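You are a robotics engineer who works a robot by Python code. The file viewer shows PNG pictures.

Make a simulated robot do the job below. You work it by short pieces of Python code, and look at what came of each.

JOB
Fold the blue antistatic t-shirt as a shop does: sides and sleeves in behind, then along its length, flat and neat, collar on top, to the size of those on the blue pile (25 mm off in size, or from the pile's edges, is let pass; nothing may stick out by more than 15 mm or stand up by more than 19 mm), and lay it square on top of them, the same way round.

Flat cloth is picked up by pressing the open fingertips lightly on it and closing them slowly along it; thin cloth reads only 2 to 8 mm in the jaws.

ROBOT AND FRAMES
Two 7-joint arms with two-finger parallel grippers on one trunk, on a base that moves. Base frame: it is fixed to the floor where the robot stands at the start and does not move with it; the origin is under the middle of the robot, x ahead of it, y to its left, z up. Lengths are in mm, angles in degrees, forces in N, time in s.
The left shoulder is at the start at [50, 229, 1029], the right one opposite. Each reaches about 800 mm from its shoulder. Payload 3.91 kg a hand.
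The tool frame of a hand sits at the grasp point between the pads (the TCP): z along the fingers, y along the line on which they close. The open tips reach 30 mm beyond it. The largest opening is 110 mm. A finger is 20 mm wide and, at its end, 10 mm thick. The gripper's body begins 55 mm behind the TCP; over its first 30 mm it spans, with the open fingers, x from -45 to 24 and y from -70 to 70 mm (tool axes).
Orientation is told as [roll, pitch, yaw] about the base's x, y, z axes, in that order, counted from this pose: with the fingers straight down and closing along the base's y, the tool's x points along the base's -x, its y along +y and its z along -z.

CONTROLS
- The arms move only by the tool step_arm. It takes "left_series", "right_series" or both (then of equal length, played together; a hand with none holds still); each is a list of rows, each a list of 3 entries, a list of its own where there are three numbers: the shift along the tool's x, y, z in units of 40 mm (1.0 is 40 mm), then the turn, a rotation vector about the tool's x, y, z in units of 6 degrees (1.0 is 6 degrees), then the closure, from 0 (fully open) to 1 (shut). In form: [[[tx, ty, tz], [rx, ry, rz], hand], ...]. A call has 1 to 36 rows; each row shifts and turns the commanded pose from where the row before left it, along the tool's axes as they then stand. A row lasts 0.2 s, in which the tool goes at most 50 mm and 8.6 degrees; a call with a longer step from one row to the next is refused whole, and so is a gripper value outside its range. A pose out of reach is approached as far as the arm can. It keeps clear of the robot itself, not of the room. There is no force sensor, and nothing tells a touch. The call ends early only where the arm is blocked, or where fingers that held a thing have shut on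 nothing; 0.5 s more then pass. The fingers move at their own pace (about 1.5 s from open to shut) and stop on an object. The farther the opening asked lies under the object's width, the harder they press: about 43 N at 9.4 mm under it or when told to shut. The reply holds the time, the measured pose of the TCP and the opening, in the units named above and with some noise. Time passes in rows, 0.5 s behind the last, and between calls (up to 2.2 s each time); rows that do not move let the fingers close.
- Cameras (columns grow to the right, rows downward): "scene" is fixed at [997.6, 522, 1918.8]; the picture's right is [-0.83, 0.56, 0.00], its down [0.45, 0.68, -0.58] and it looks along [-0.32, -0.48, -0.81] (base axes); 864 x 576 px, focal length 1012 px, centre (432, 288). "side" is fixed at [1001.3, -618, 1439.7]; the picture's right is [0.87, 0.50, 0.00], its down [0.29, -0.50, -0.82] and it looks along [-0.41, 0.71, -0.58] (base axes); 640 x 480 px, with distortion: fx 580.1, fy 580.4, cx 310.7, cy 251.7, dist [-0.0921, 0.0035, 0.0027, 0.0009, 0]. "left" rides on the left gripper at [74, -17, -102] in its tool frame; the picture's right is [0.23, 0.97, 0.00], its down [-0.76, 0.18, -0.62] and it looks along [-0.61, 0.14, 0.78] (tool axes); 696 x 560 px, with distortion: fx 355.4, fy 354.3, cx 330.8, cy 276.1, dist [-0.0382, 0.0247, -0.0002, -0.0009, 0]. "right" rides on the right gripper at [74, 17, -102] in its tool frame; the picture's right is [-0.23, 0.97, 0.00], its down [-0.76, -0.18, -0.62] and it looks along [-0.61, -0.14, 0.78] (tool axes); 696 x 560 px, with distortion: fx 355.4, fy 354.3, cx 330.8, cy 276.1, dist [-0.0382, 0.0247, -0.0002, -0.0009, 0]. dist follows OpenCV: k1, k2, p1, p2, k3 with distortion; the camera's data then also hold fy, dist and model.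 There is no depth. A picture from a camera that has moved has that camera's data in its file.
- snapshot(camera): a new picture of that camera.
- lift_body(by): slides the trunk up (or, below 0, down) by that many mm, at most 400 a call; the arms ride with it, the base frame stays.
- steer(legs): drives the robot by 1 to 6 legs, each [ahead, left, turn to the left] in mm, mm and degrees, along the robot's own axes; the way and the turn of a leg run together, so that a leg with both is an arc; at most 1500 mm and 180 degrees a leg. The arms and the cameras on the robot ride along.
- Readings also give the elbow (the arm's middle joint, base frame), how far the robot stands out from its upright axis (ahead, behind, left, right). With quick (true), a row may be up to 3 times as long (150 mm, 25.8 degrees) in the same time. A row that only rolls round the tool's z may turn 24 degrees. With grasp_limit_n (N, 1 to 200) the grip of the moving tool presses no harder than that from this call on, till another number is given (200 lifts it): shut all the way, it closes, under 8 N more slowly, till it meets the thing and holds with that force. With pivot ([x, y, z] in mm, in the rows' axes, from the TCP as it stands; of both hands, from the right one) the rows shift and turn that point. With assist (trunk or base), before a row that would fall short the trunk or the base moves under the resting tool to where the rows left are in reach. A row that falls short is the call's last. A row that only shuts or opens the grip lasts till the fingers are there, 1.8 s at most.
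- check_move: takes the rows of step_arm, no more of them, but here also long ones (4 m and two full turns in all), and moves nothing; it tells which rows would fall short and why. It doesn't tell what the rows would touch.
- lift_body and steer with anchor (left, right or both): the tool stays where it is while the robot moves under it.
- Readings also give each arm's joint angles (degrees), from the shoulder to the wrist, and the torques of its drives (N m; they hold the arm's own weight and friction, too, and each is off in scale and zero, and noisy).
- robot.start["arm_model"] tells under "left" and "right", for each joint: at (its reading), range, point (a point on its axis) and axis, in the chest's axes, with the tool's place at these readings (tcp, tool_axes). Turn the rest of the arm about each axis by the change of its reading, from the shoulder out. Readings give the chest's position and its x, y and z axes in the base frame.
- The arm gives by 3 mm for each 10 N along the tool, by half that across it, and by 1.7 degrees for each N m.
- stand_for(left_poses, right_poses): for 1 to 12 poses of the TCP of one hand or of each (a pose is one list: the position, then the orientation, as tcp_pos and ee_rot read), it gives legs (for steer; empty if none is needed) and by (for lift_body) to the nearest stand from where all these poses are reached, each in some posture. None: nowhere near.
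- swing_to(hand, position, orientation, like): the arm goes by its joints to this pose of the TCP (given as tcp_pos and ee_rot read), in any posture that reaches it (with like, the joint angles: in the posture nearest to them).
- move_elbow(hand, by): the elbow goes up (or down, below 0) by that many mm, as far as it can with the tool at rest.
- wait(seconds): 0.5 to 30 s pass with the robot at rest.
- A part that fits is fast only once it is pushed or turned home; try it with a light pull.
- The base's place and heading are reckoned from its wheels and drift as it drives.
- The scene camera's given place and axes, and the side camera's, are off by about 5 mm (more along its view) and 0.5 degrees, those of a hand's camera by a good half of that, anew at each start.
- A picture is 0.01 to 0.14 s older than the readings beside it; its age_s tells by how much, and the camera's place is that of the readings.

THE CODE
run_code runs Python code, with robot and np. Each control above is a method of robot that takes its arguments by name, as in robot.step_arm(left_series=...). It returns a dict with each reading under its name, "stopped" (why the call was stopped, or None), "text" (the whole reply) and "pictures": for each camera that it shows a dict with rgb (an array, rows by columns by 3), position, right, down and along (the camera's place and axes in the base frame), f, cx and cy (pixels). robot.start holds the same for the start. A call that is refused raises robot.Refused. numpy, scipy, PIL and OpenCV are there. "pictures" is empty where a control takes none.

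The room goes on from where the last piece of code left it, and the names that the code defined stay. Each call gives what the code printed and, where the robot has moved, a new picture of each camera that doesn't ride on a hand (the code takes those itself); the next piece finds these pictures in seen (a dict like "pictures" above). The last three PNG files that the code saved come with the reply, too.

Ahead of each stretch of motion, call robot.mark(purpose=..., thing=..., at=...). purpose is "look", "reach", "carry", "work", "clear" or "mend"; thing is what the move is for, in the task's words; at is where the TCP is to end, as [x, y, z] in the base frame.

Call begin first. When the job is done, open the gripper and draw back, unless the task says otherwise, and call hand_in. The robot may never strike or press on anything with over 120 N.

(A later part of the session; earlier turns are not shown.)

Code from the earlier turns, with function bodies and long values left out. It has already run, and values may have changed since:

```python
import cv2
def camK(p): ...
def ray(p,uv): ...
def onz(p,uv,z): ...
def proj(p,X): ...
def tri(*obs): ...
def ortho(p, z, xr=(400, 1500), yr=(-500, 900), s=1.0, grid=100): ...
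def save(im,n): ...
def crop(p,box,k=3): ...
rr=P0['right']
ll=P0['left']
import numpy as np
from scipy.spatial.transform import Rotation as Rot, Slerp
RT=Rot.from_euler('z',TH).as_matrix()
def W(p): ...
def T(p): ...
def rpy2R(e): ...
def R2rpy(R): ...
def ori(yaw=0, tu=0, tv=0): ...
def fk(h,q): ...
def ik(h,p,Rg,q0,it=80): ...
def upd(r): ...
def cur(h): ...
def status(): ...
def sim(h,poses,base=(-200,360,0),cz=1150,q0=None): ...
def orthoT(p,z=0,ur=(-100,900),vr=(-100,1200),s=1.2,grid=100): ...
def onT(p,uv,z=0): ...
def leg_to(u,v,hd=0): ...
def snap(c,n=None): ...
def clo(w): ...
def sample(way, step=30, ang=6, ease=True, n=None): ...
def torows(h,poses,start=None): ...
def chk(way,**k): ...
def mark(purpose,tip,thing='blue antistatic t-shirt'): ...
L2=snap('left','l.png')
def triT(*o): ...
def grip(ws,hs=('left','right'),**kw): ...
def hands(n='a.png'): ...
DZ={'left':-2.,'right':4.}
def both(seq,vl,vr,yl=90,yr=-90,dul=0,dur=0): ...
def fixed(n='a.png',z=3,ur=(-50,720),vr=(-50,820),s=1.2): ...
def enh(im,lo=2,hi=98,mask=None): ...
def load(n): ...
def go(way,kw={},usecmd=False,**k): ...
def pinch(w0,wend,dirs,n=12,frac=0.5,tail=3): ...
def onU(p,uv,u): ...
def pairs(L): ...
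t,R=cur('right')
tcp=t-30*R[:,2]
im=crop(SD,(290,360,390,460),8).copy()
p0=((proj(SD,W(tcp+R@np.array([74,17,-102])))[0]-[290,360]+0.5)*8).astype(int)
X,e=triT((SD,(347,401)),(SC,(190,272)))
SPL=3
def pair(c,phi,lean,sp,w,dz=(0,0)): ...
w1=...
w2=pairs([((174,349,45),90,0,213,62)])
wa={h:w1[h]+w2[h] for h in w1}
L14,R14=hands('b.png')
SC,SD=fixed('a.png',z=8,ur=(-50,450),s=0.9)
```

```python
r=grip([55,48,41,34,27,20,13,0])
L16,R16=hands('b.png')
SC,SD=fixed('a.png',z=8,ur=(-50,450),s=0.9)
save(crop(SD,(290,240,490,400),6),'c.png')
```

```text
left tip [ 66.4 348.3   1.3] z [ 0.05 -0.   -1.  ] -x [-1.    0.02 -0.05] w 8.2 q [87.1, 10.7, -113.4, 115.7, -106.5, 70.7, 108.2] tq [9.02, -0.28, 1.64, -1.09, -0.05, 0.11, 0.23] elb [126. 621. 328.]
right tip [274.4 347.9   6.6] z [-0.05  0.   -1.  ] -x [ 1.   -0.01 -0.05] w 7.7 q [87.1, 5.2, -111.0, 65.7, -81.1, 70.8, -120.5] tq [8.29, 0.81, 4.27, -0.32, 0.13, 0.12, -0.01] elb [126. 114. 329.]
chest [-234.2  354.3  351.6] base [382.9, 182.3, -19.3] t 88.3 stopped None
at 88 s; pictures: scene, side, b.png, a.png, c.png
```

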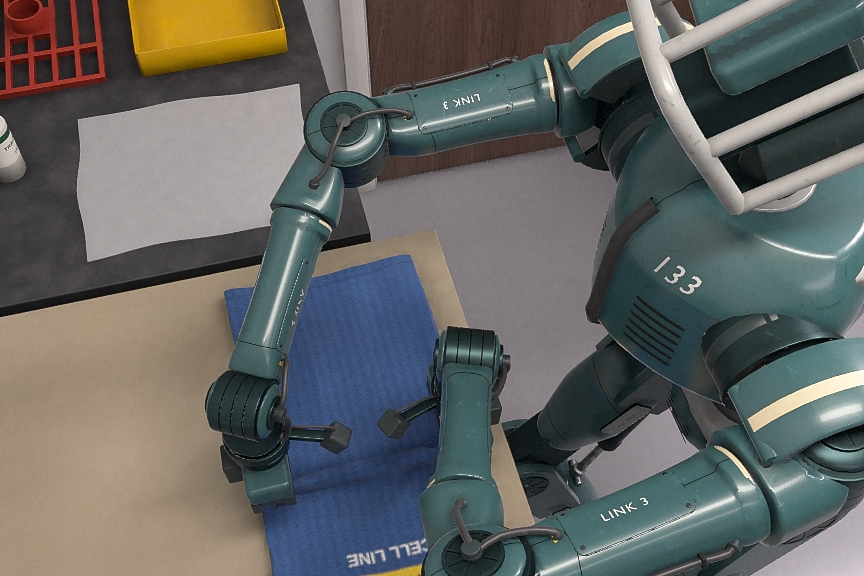

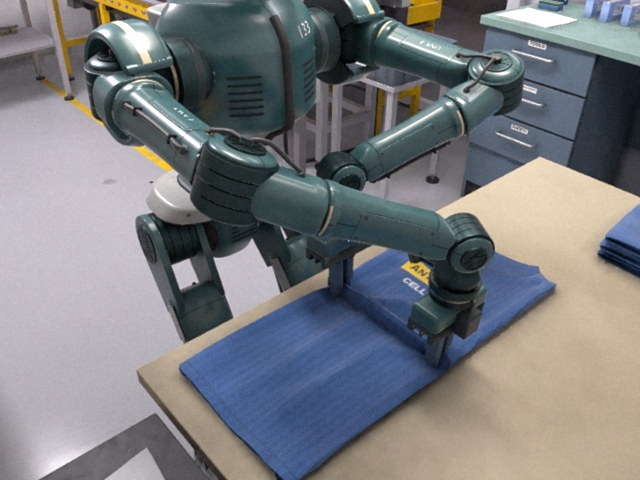

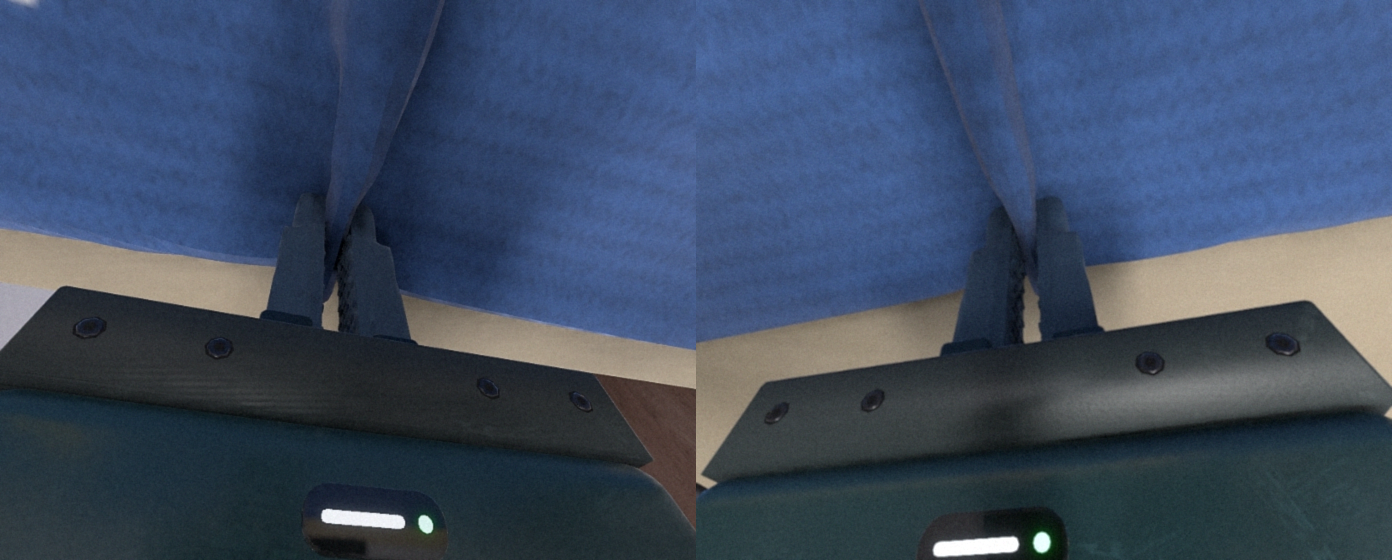

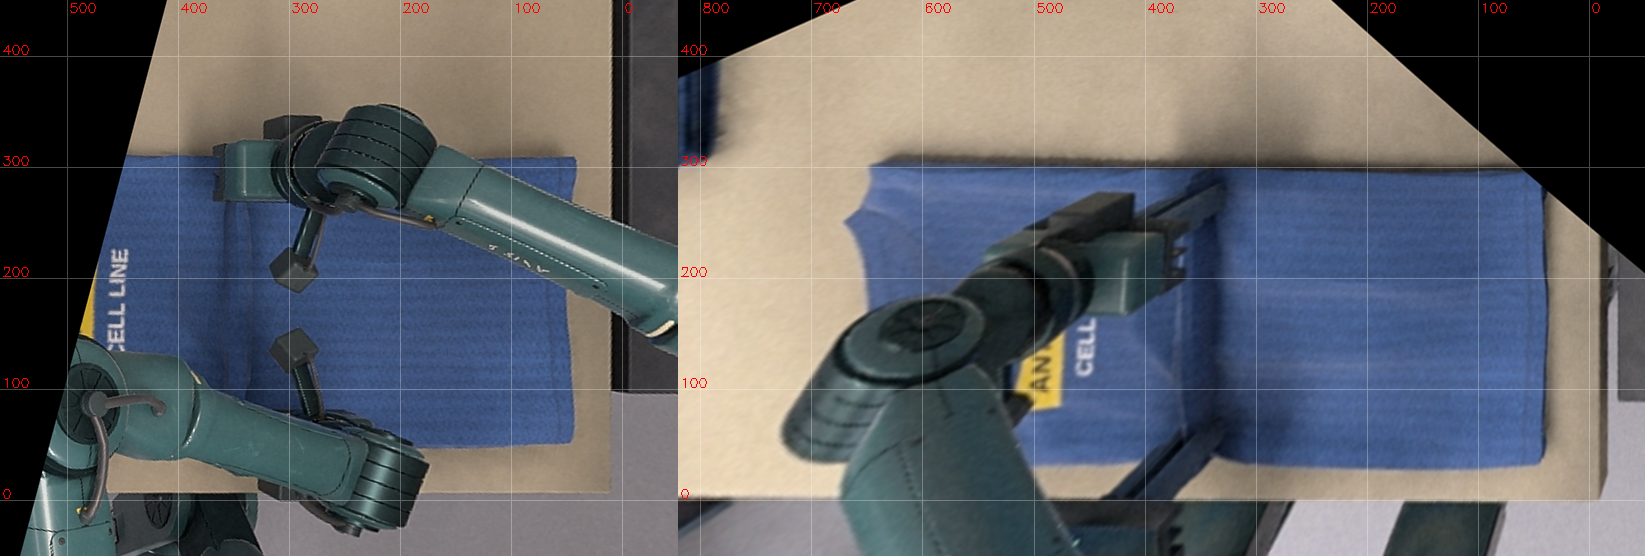

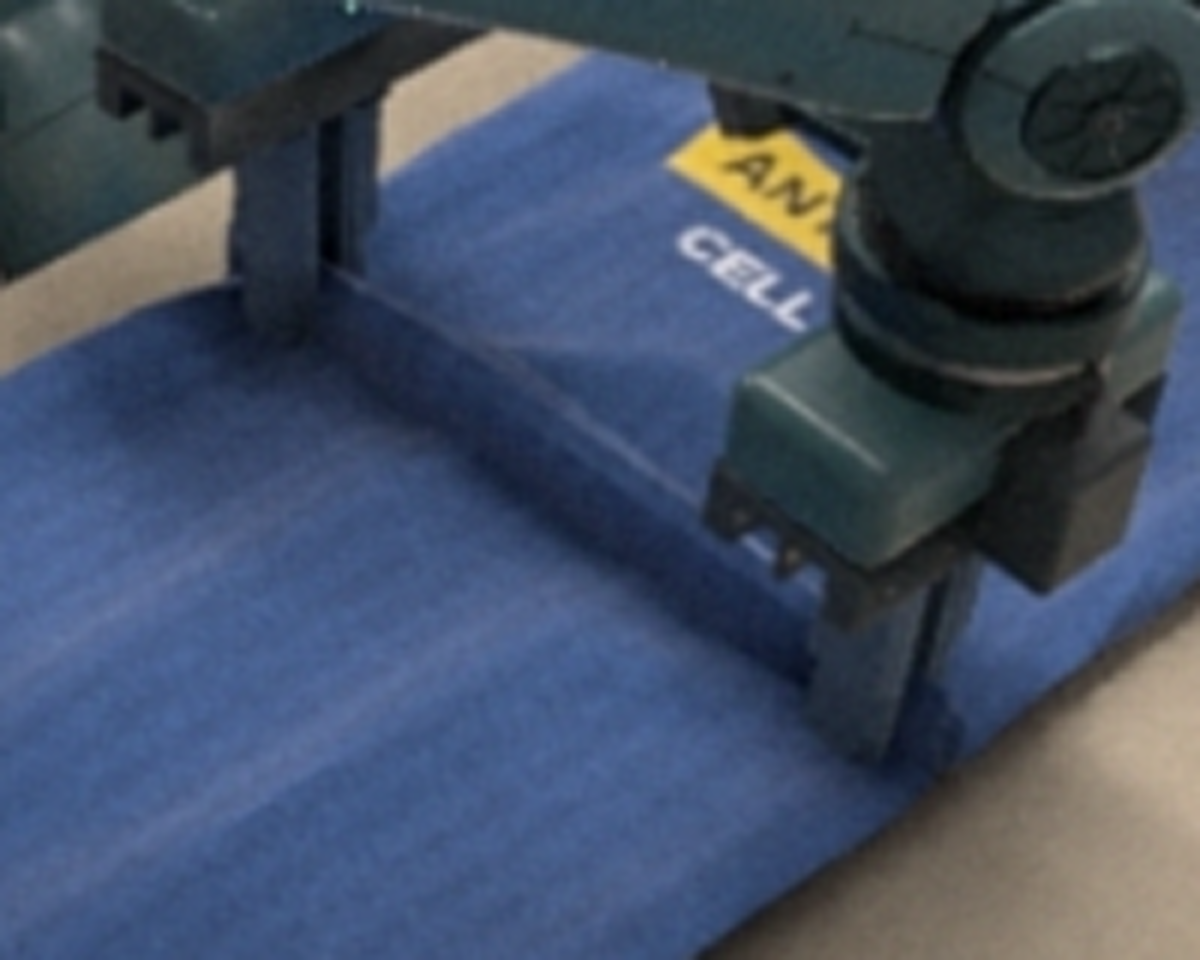

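```python
mark('work',(66,349,365))
r=upd(robot.lift_body(by=130)); status()
s1=snap('side')
w=pairs([((170,349,365),89.3,0,209,0)])
chk(w,step=16)
r=go(w,step=16)
s2=snap('side'); c2=snap('scene')
L17,R17=hands('b.png')
save(np.hstack([crop(s1,(200,100,560,480),2),crop(s2,(200,20,560,400),2)]),'a.png')
save(crop(s2,(300,100,500,380),4),'c.png')
```

```text
left tip [ 66.4 350.4 125.2] z [ 0.05  0.   -1.  ] -x [-1.    0.02 -0.05] w 8.1 q [87.7, 10.3, -114.7, 115.6, -106.3, 69.6, 108.5] tq [12.41, 0.09, 5.29, -0.25, -0.22, 0.0, 0.23] elb [125. 619. 459.]
right tip [273.9 347.4 131. ] z [-0.05  0.   -1.  ] -x [ 1.   -0.01 -0.05] w 7.7 q [86.9, 5.1, -111.3, 65.4, -80.9, 70.7, -120.7] tq [11.43, 0.5, 7.92, -0.63, 0.05, -0.09, -0.01] elb [125. 115. 456.]
chest [-232.8  354.   479.8] base [382.9, 182.3, -19.3] t 90.6 stopped None
17 rows: every row is in reach
left tip [ 65.4 350.3 362.8] z [ 0.06 -0.   -1.  ] -x [-1.    0.01 -0.06] w 8.1 q [109.9, 15.9, -86.9, 118.7, -72.3, 88.8, 102.9] tq [12.12, 0.47, 5.14, -3.27, -0.17, -0.08, 0.29] elb [103. 647. 585.]
right tip [273.7 346.6 368.8] z [-0.05  0.   -1.  ] -x [ 1.   -0.01 -0.05] w 7.7 q [108.8, 7.7, -99.5, 67.4, -67.6, 92.4, -121.2] tq [11.5, 0.84, 8.56, -2.31, 0.04, 0.01, 0.05] elb [111. 102. 577.]
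chest [-232.9  354.1  480. ] base [382.9, 182.3, -19.3] t 95.0 stopped None
at 96 s; pictures: scene, side, b.png, a.png, c.png
```

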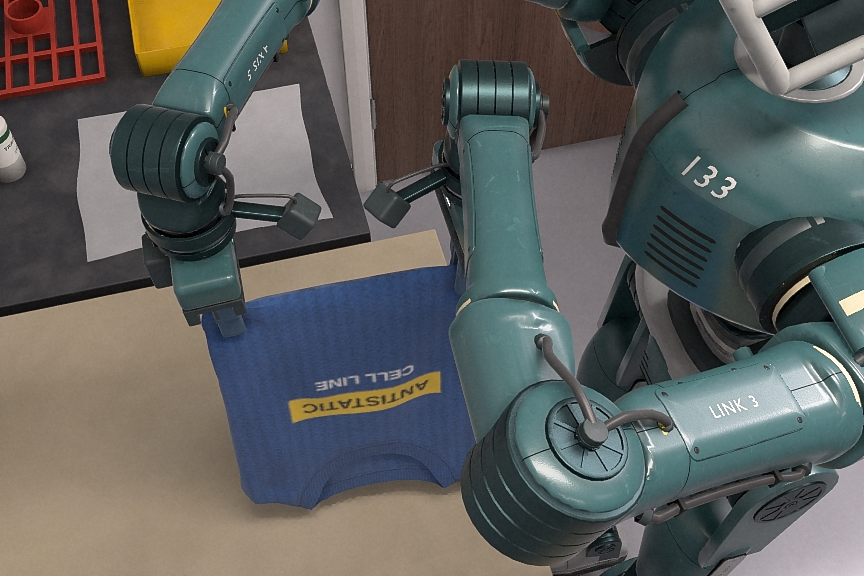

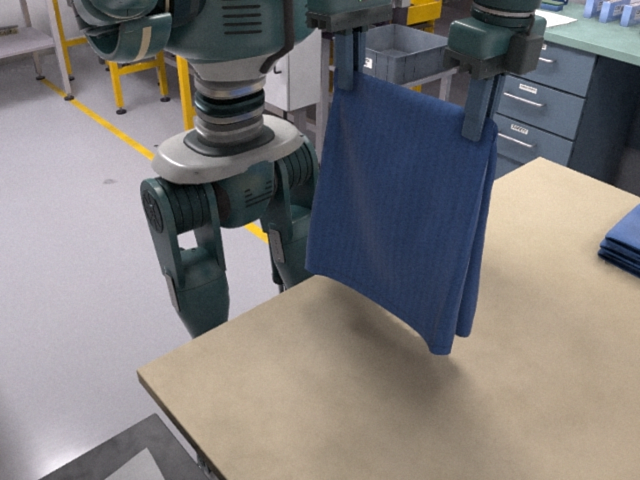

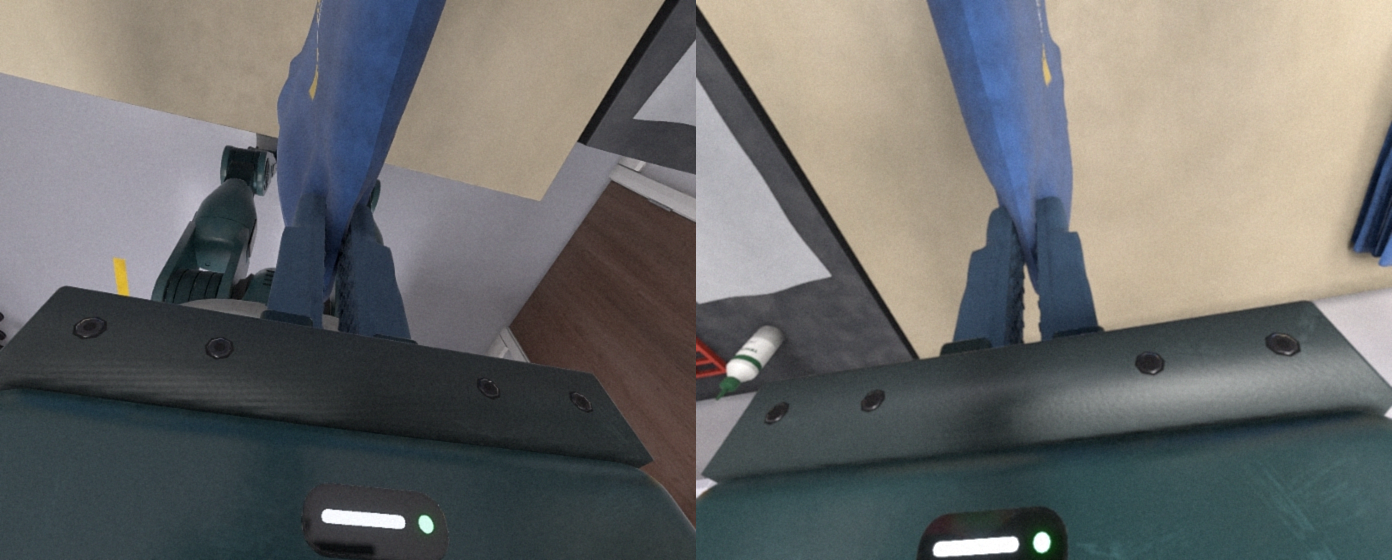

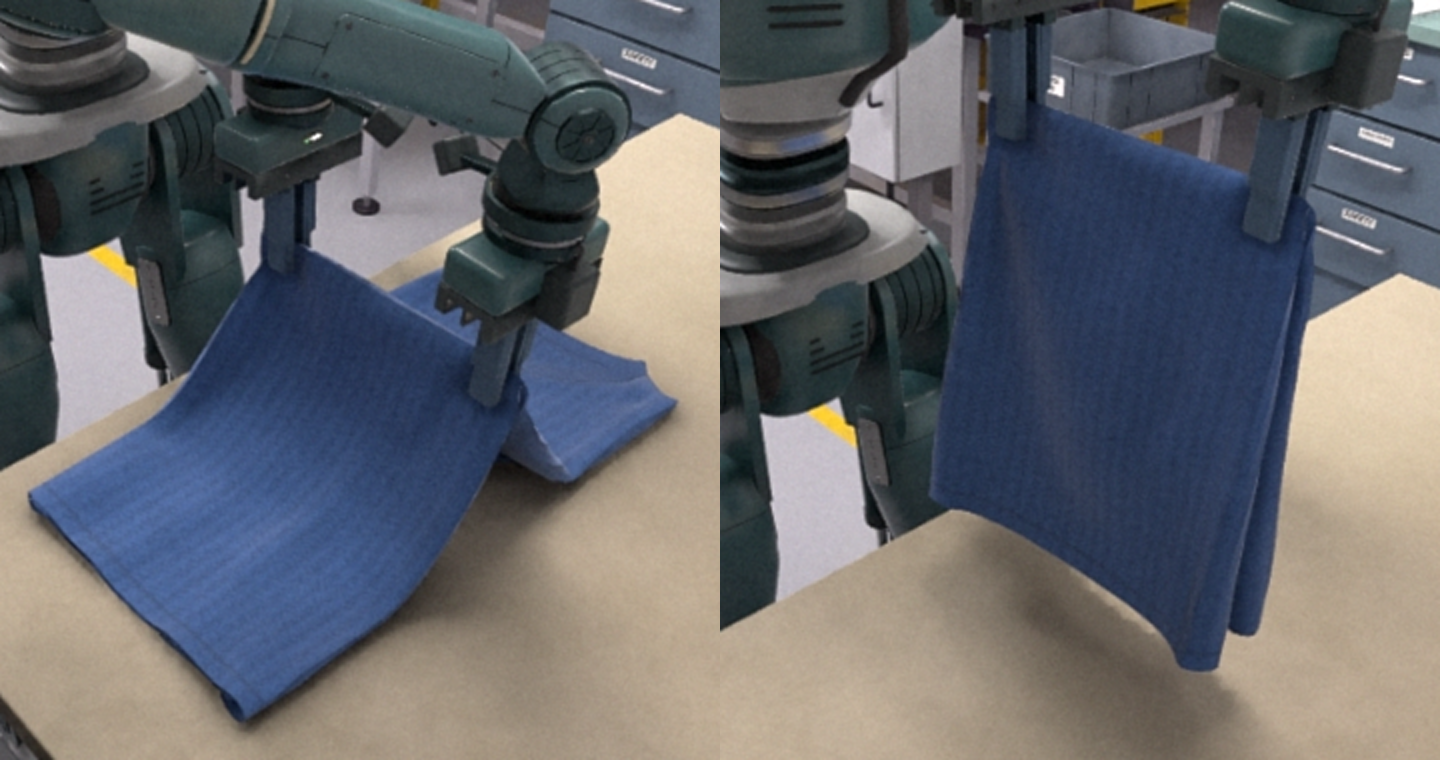

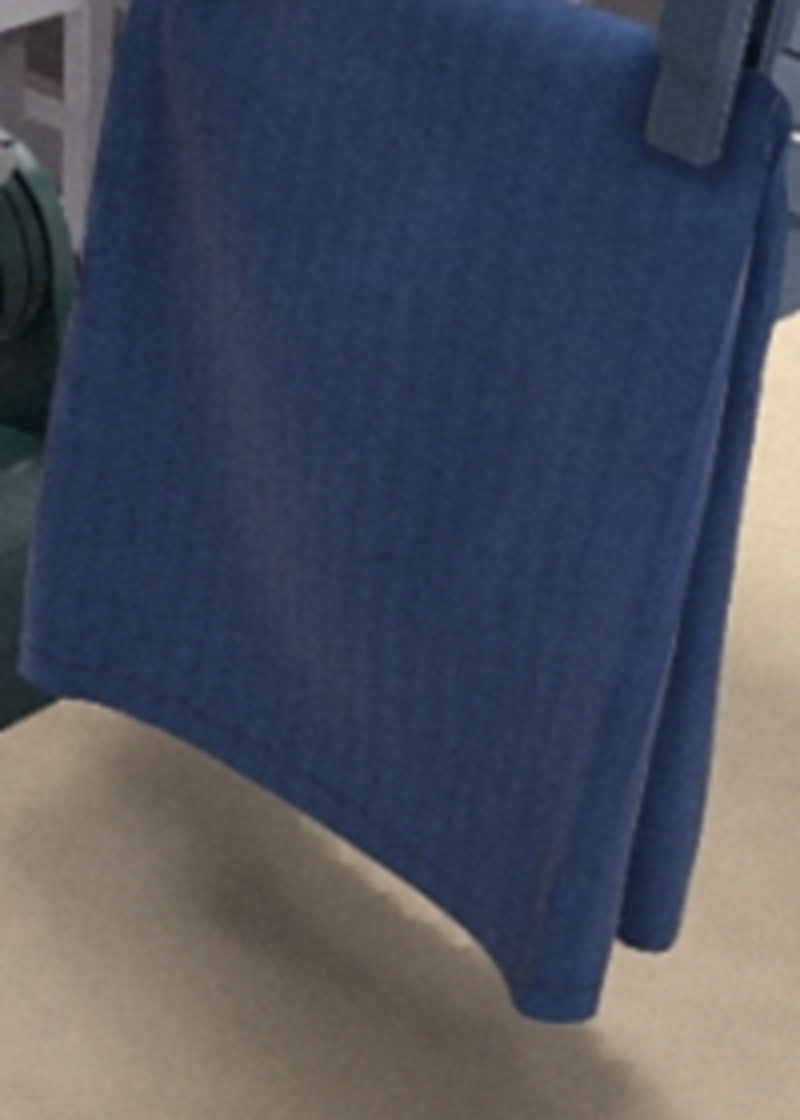

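```python
def onV(p,uv,v0):
    C,v=ray(p,uv); C=T(C); v=v@RT; return (C+v*(v0-C[1])/v[1]).round(1)
for nm,uv in (('collar tip far',(311,508)),('collar tip near',(445,488)),('shoulder far',(256,503))):
    print(nm,[onV(c2,uv,v).tolist() for v in (350,365,380)])
for nm,uv in (('hem far',(441,354)),('hem near',(307,269)),('hem mid',(385,308)),('sh far',(464,337))):
    print(nm,[onV(s2,uv,v).tolist() for v in (310,330,350,370)])
print(triT((c2,(256,503)),(s2,(464,337))))
L=[((170+30*k/6,349,365+45*k/6),89.3*(1-k/6),15*k/6,209,0) for k in range(1,7)]
w=pairs(L); chk(w,step=16,ang=4.5)
for h in w:
    q=sim(h,[(p,R) for p,R,c in w[h]],base=(-233,354,0),cz=1279)
    ww=pairs([((450,932,410),0,35,209,0),((690,932,410),0,62,209,0),((690,932,335),0,62,209,0),((500,932,205),0,52,209,0),((325,932,62),0,42,209,0),((300,932,62),0,0,209,0)])
    sim(h,[(p,R) for p,R,c in ww[h]],base=(-130,932,0),cz=1279,q0=q)
```

```text
collar tip far [[254.5, 350.0, -56.5], [254.0, 365.0, -23.0], [253.6, 380.0, 10.5]]
collar tip near [[82.5, 350.0, -94.9], [86.9, 365.0, -60.3], [91.4, 380.0, -25.7]]
shoulder far [[315.7, 350.0, -5.4], [313.5, 365.0, 26.6], [311.3, 380.0, 58.7]]
hem far [[303.2, 310.0, 62.1], [291.0, 330.0, 39.4], [278.7, 350.0, 16.7], [266.5, 370.0, -6.0]]
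hem near [[17.8, 310.0, 46.5], [-5.7, 330.0, 23.2], [-29.2, 350.0, -0.1], [-52.6, 370.0, -23.4]]
hem mid [[195.4, 310.0, 75.7], [178.9, 330.0, 53.6], [162.5, 350.0, 31.4], [146.0, 370.0, 9.2]]
sh far [[332.4, 310.0, 115.4], [321.3, 330.0, 94.8], [310.2, 350.0, 74.2], [299.1, 370.0, 53.6]]
(array([305.2, 373.6,  51.8]), [7.2, 7.2])
22 rows: every row is in reach
left [ 74. 377. 370.] [109.  20. -85. 120. -72.  93.  85.] 0.1 0.0 elbow [ 98. 669. 580.]
left [ 90. 402. 378.] [109.  24. -84. 120. -73.  96.  67.] 0.1 0.0 elbow [ 92. 690. 576.]
left [112. 423. 386.] [108.  28. -83. 120. -76.  98.  48.] 0.1 0.0 elbow [ 85. 710. 571.]
left [138. 440. 393.] [107.  31. -82. 119. -79.  99.  28.] 0.2 0.1 elbow [ 79. 727. 565.]
left [168. 450. 400.] [106.  34. -81. 116. -83.  99.   7.] 0.2 0.1 elbow [ 73. 741. 557.]
left [200. 454. 408.] [104.  36. -80. 112. -86.  97. -13.] 0.0 0.0 elbow [ 71. 748. 549.]
left [ 450. 1036.  408.] [ 100.   32.  -84.   97. -110.   83.  -25.] 0.0 0.0 elbow [ 188. 1310.  530.]
left [ 690. 1036.  408.] [  92.    8.  -86.   40. -130.   42.  -44.] 0.2 0.0 elbow [ 229. 1186.  491.]
left [ 690. 1036.  333.] [  85.    8.  -89.   39. -137.   36.  -36.] 0.3 0.0 elbow [ 229. 1185.  456.]
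left [ 500. 1036.  203.] [  75.   31.  -96.   94. -157.   60.   -5.] 0.1 0.0 elbow [ 186. 1304.  408.]
left [ 325. 1036.   60.] [  90.   14. -146.  110. -163.   62.   50.] 1.8 1.3 elbow [ 224. 1223.  463.]
left [ 300. 1036.   60.] [ 100.   12. -146.   94.  -77.   34.  -20.] 0.0 0.0 elbow [ 224. 1214.  518.]
right [276. 321. 376.] [ 110.   14. -100.   73.  -66.   90. -108.] 0.0 0.0 elbow [105.  68. 582.]
right [270. 296. 384.] [ 112.   21. -101.   80.  -66.   86.  -92.] 0.0 0.0 elbow [ 93.  32. 589.]
right [258. 275. 392.] [ 115.   28. -102.   89.  -67.   83.  -76.] 0.0 0.0 elbow [ 75.  -1. 598.]
right [242. 258. 399.] [ 119.   33. -104.   97.  -68.   80.  -58.] 0.0 0.0 elbow [ 56. -26. 609.]
right [222. 248. 406.] [ 124.   36. -106.  106.  -70.   78.  -39.] 0.1 0.1 elbow [ 38. -41. 622.]
right [200. 244. 414.] [ 129.   36. -107.  112.  -72.   78.  -19.] 0.2 0.1 elbow [ 24. -43. 640.]
right [450. 828. 414.] [ 123.   30. -112.   97.  -94.   64.  -22.] 0.0 0.0 elbow [159. 566. 624.]
right [690. 828. 414.] [ 101.    7. -113.   39. -110.   34.  -37.] 0.3 0.1 elbow [226. 685. 533.]
right [690. 828. 339.] [  95.    6. -118.   39. -119.   29.  -26.] 0.3 0.0 elbow [230. 688. 500.]
right [500. 828. 209.] [  96.   25. -123.   95. -151.   52.   15.] 0.1 0.0 elbow [207. 586. 498.]
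right [325. 828.  66.] [  91.   14. -146.  111. -163.   62.   50.] 1.1 0.8 elbow [224. 639. 468.]
right [300. 828.  66.] [ 101.   12. -146.   95.  -77.   34.  -20.] 0.0 0.0 elbow [223. 649. 523.]
at 96 s; pictures: scene, side
```

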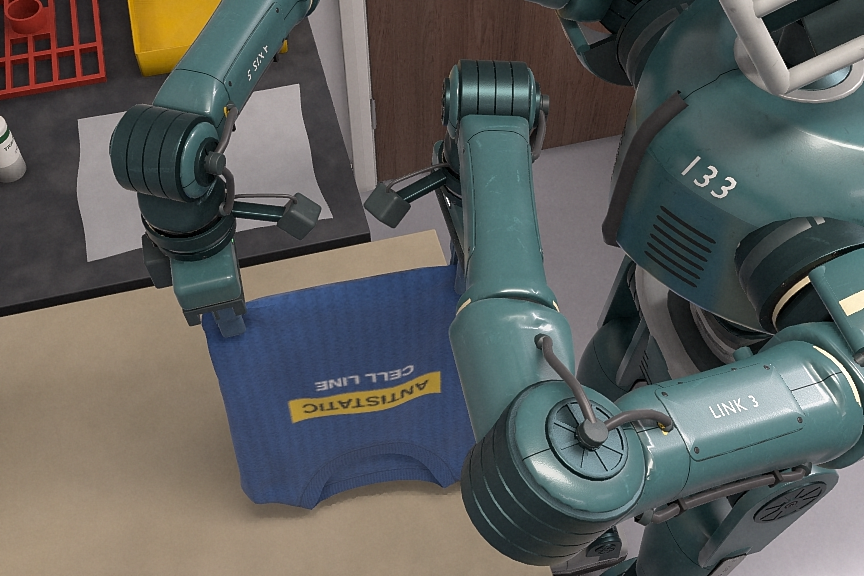

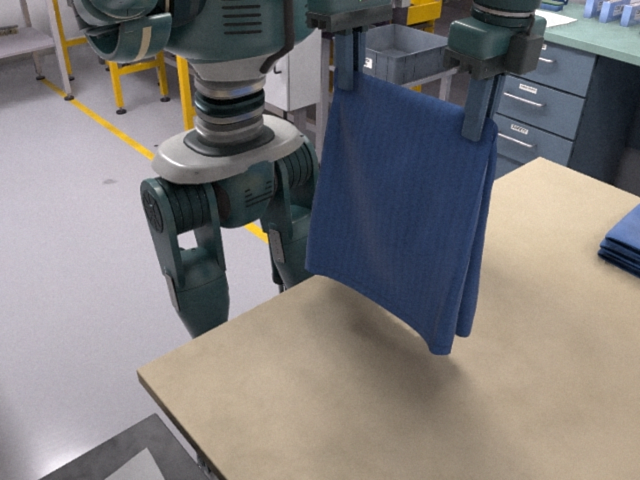

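```python
mark('carry',(325,1036,62))
r=go(w,step=16,ang=4.5)
s3=snap('side'); c3=snap('scene')
lg=leg_to(-125,932); print(lg)
r=upd(robot.steer(legs=[lg])); print(r['stopped']); status()
L18,R18=hands('b.png')
save(np.hstack([crop(s3,(280,0,560,400),2),crop(c3,(180,176,560,576),2)]),'a.png')
```

```text
left tip [200.  452.9 407.9] z [ 0.26 -0.05 -0.97] -x [ 0.01  1.   -0.05] w 7.7 q [104.3, 35.8, -79.6, 112.1, -85.9, 96.6, -13.1] tq [12.47, -0.18, 5.98, -2.67, -0.28, -0.15, 0.14] elb [ 72. 748. 549.]
right tip [200.2 244.3 413.9] z [ 0.26  0.05 -0.96] -x [ 0.01 -1.   -0.05] w 7.4 q [129.3, 35.8, -107.8, 112.2, -72.1, 77.4, -18.5] tq [8.31, 0.16, 8.26, -4.32, -0.33, -0.06, 0.06] elb [ 23. -42. 641.]
chest [-232.9  354.   479.9] base [382.9, 182.3, -19.3] t 100.7 stopped None
[104.72841007706465, 577.8803677483505, 0.1999999999999993]
stopped in leg 1: the robot was blocked (the scanner: something stands in the base's way); the commanded pose is now the measured one
left tip [271.  831.5 408.1] z [ 0.26 -0.05 -0.97] -x [ 0.01  1.   -0.05] w 7.7 q [104.4, 35.8, -79.6, 112.0, -85.9, 96.7, -13.1] tq [12.92, -0.64, 5.81, -3.0, -0.32, -0.07, 0.16] elb [ 143. 1126.  549.]
right tip [270.8 623.4 414. ] z [ 0.26  0.05 -0.96] -x [ 0.01 -1.   -0.05] w 7.4 q [129.2, 35.7, -107.7, 112.1, -72.0, 77.3, -18.5] tq [8.24, -0.08, 8.42, -4.22, -0.35, -0.15, 0.09] elb [ 94. 337. 641.]
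chest [-162.2  733.   480. ] base [569.7, 519.2, -19.5] t 109.4 stopped stopped in leg 1: the robot was blocked (the scanner: something stands in the base's way); the commanded pose is now the measured one
at 109 s; pictures: scene, side, b.png, a.png
```

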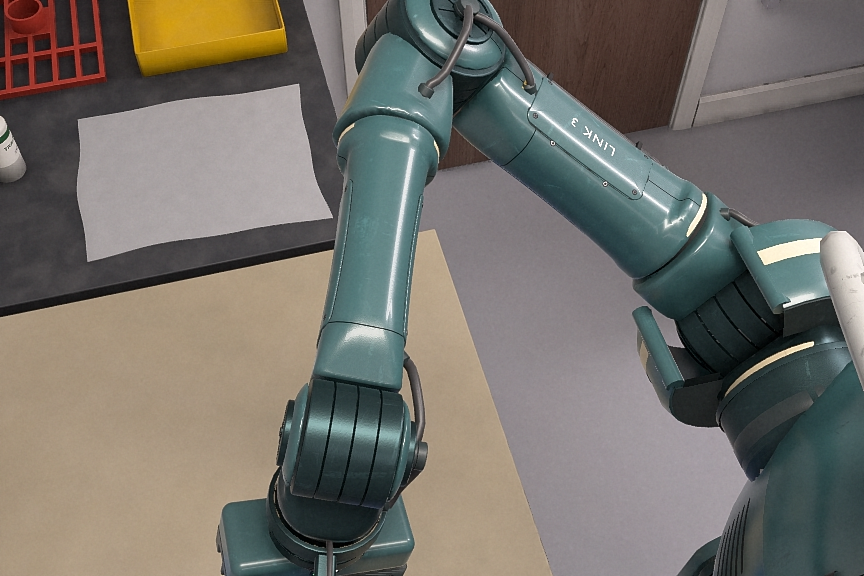

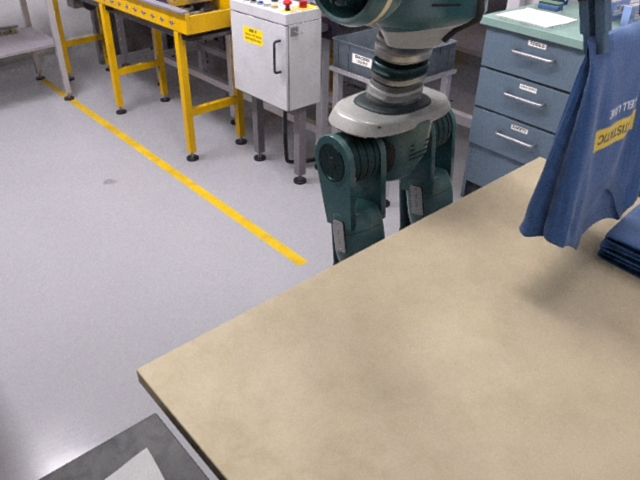

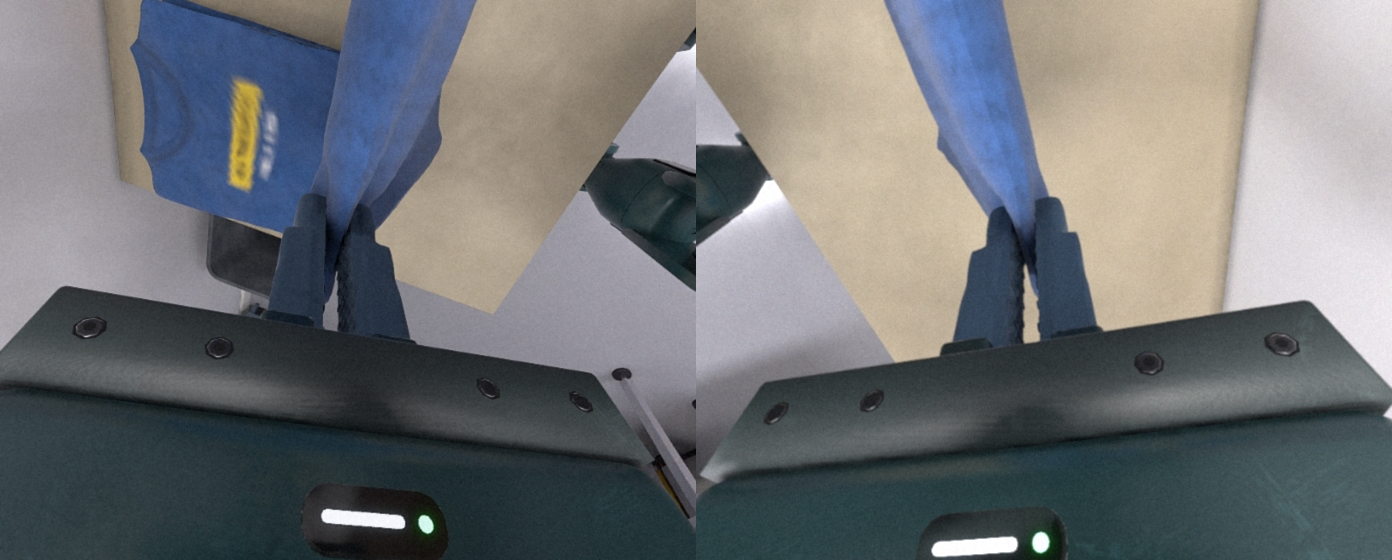

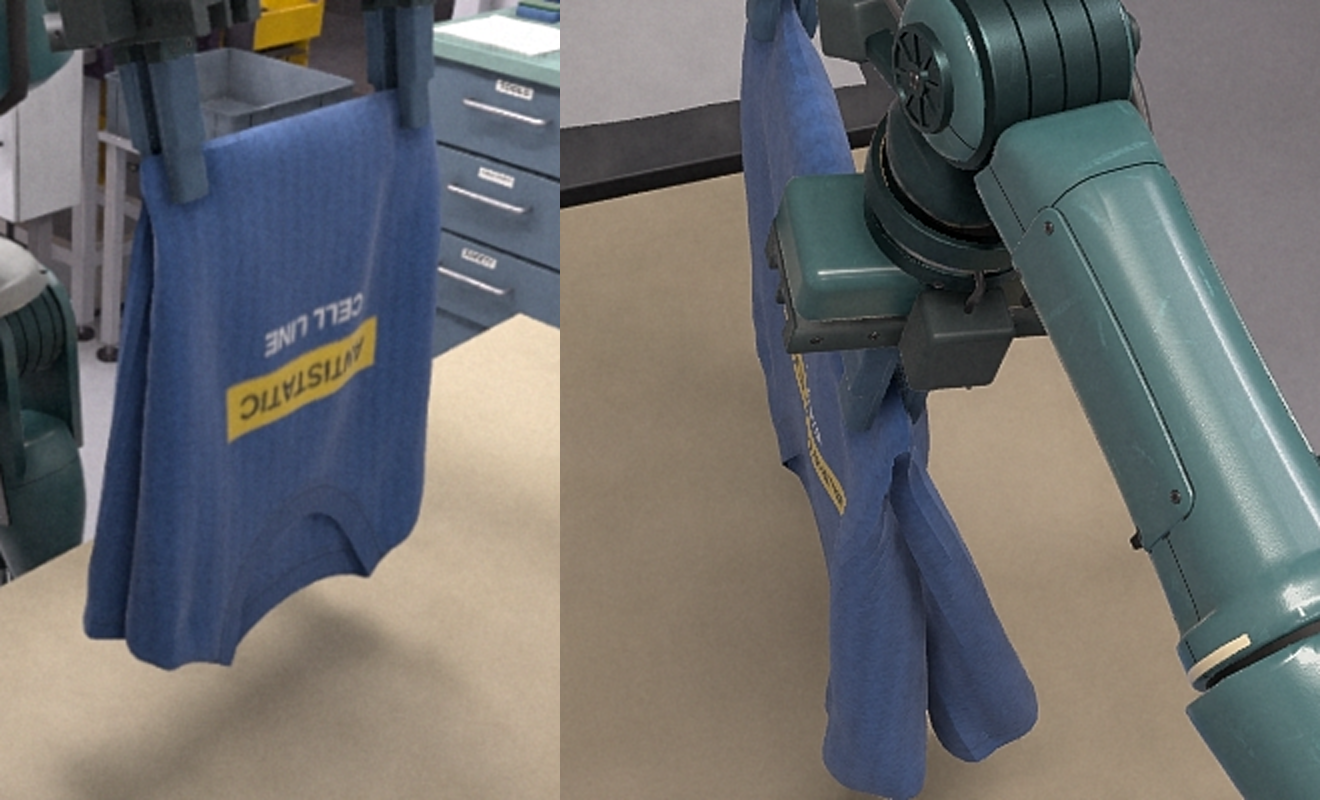

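```python
print('bin corner at floor, left0',T(onz(ll,(420,294),0)).round(),'right0',T(onz(rr,(598,230),0)).round(),T(onz(rr,(655,234),0)).round())
print('bin rim corner',triT((L2,(236,308)),(L18,(211,272))))
for z in (300,400,500): print(z,T(onz(L2,(345,302),z)).round(),T(onz(L2,(236,308),z)).round(),T(onz(L18,(211,272),z)).round())
save(np.hstack([orthoT(ll,-799,(-600,900),(-200,1700),2.2,200),orthoT(rr,-799,(-600,900),(-200,1700),2.2,200)]),'a.png')
save(np.hstack([crop(L18,(180,190,340,350),5),crop(L2,(210,240,400,400),5)]),'b.png')
save(np.hstack([orthoT(L17,-799,(-900,600),(-200,1700),2.2,200),orthoT(L18,-799,(-900,600),(-200,1700),2.2,200)]),'c.png')
```

```text
bin corner at floor, left0 [ 355. 1138. -799.] right0 [ 352. 1178. -799.] [ 344. 1419. -799.]
bin rim corner (array([ 636.9, 1388.5, -195.7]), [3.4, 3.4])
300 [ 346. 1735. -499.] [ 790. 1714. -499.] [ 800. 1647. -499.]
400 [ 340. 1625. -399.] [ 738. 1606. -399.] [ 748. 1562. -399.]
500 [ 335. 1515. -299.] [ 687. 1498. -299.] [ 695. 1477. -299.]
at 109 s; pictures: a.png, b.png, c.png
```

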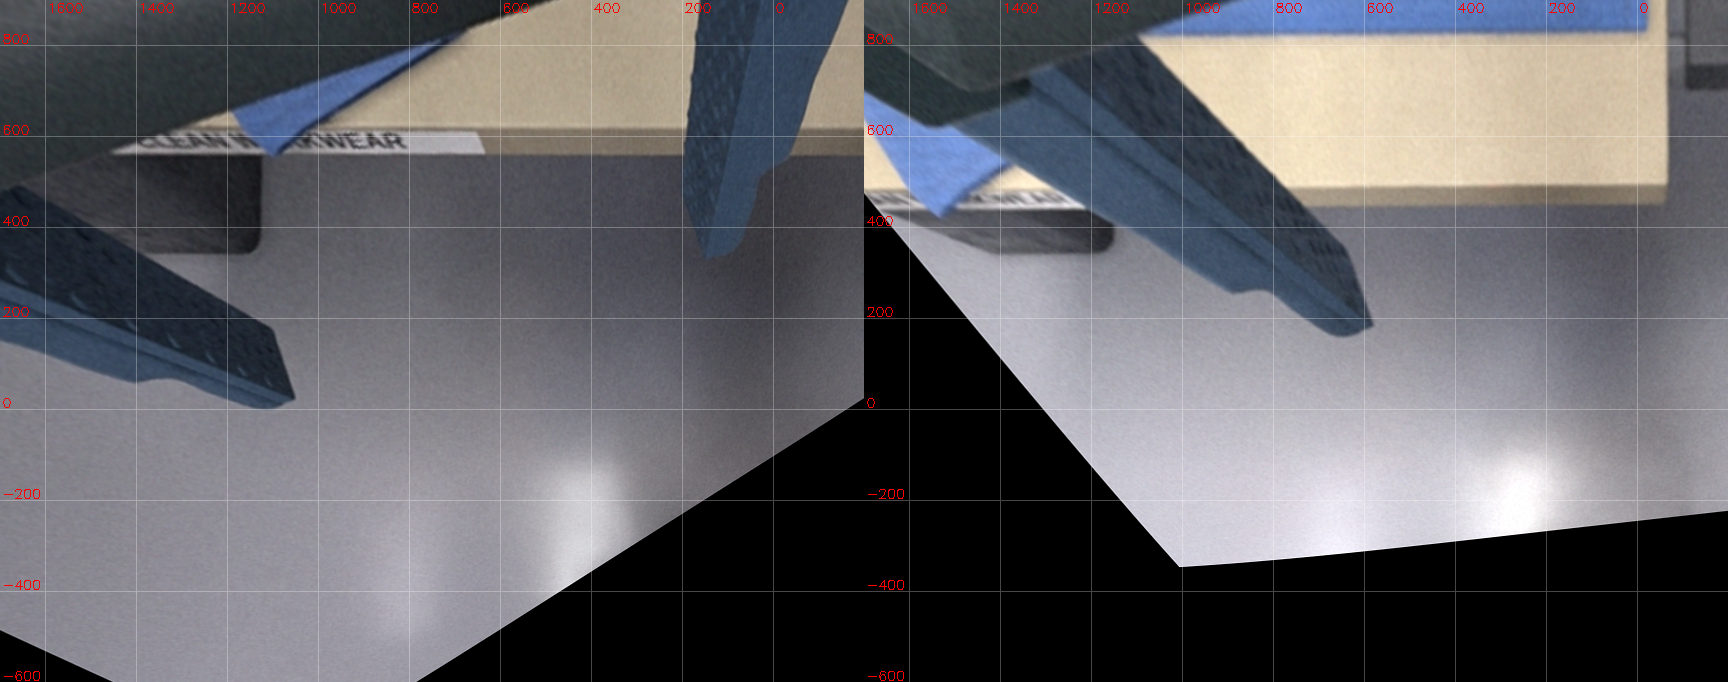

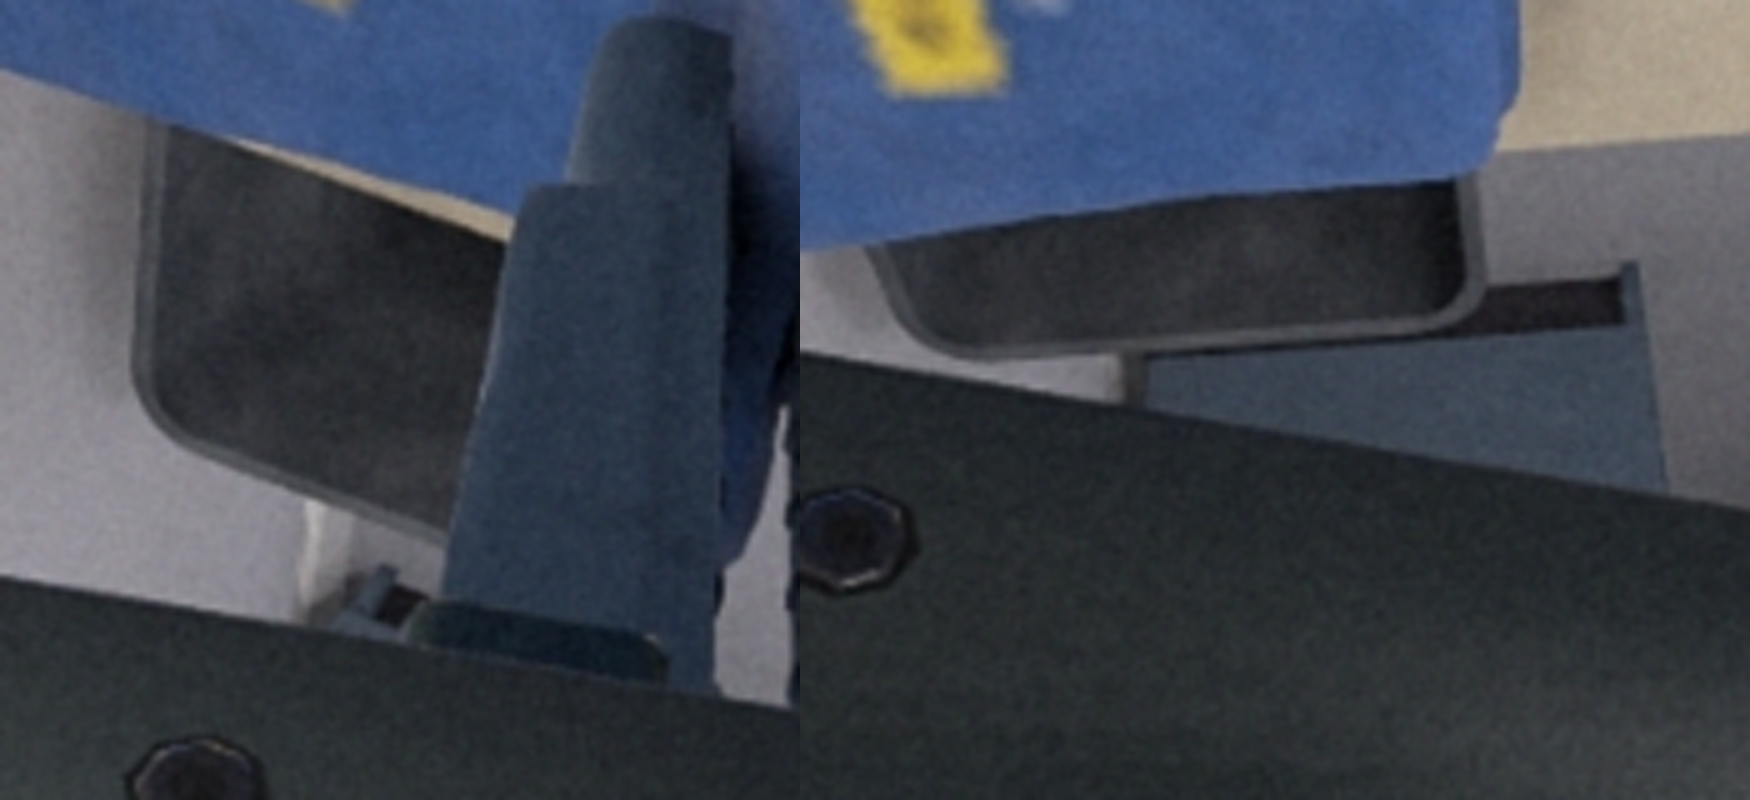

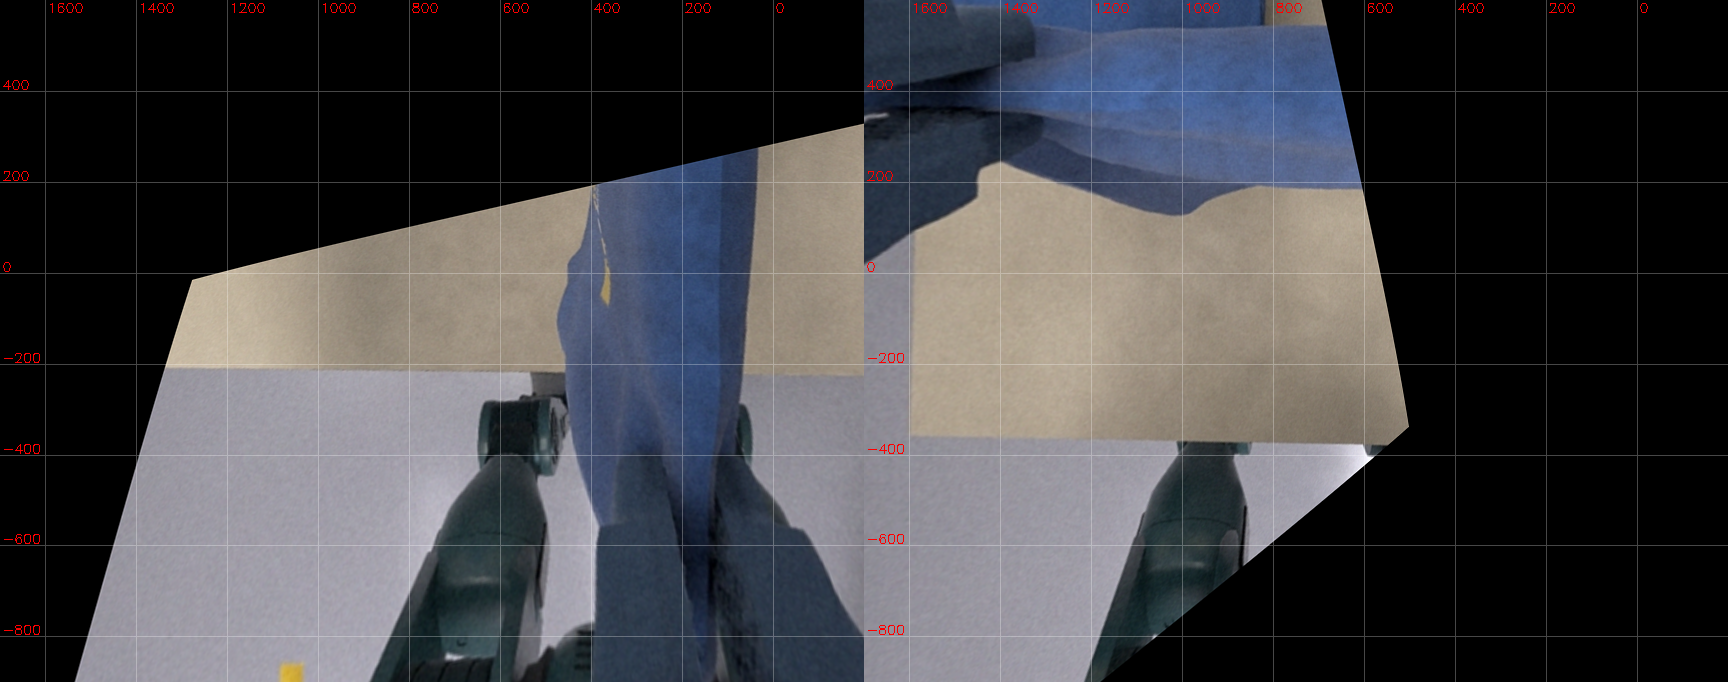

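```python
print('table corner',onT(L18,(494,314),0),'edge',onT(L18,(690,40),0),'far corner',onT(L18,(121,179),0))
a=orthoT(L18,45,(250,720),(750,1150),0.7,50); b=orthoT(L2,45,(250,720),(750,1150),0.7,50)
save(np.hstack([a,b]),'a.png')
lg=leg_to(-168,935,0); print(lg)
r=upd(robot.steer(legs=[lg])); print(r['stopped']); status()
L19,R19=hands('b.png')
save(np.hstack([orthoT(L19,45,(150,720),(700,1200),0.7,50),orthoT(R19,45,(150,720),(700,1200),0.7,50)]),'c.png')
```

```text
table corner [   3.5 1101.7    0. ] edge [ -6.8 688.2   0. ] far corner [ 728.9 1082.5    0. ]
[-4.242330538768848, 201.2056427411866, 0.3999999999999986]
None
left tip [ 266.8 1030.8  408.3] z [ 0.26 -0.05 -0.97] -x [ 0.01  1.   -0.05] w 7.7 q [104.4, 35.8, -79.6, 112.0, -85.9, 96.6, -13.1] tq [13.25, -0.95, 5.77, -3.07, -0.35, 0.02, 0.18] elb [ 138. 1325.  549.]
right tip [267.2 822.7 414.2] z [ 0.26  0.05 -0.96] -x [ 0.02 -1.   -0.05] w 7.4 q [129.2, 35.7, -107.7, 112.1, -72.0, 77.4, -18.5] tq [8.11, 0.05, 8.56, -4.1, -0.37, -0.21, 0.07] elb [ 91. 537. 641.]
chest [-166.1  930.5  480. ] base [632.2, 706.4, -19.1] t 111.9 stopped None
at 113 s; pictures: scene, side, a.png, b.png, c.png
```

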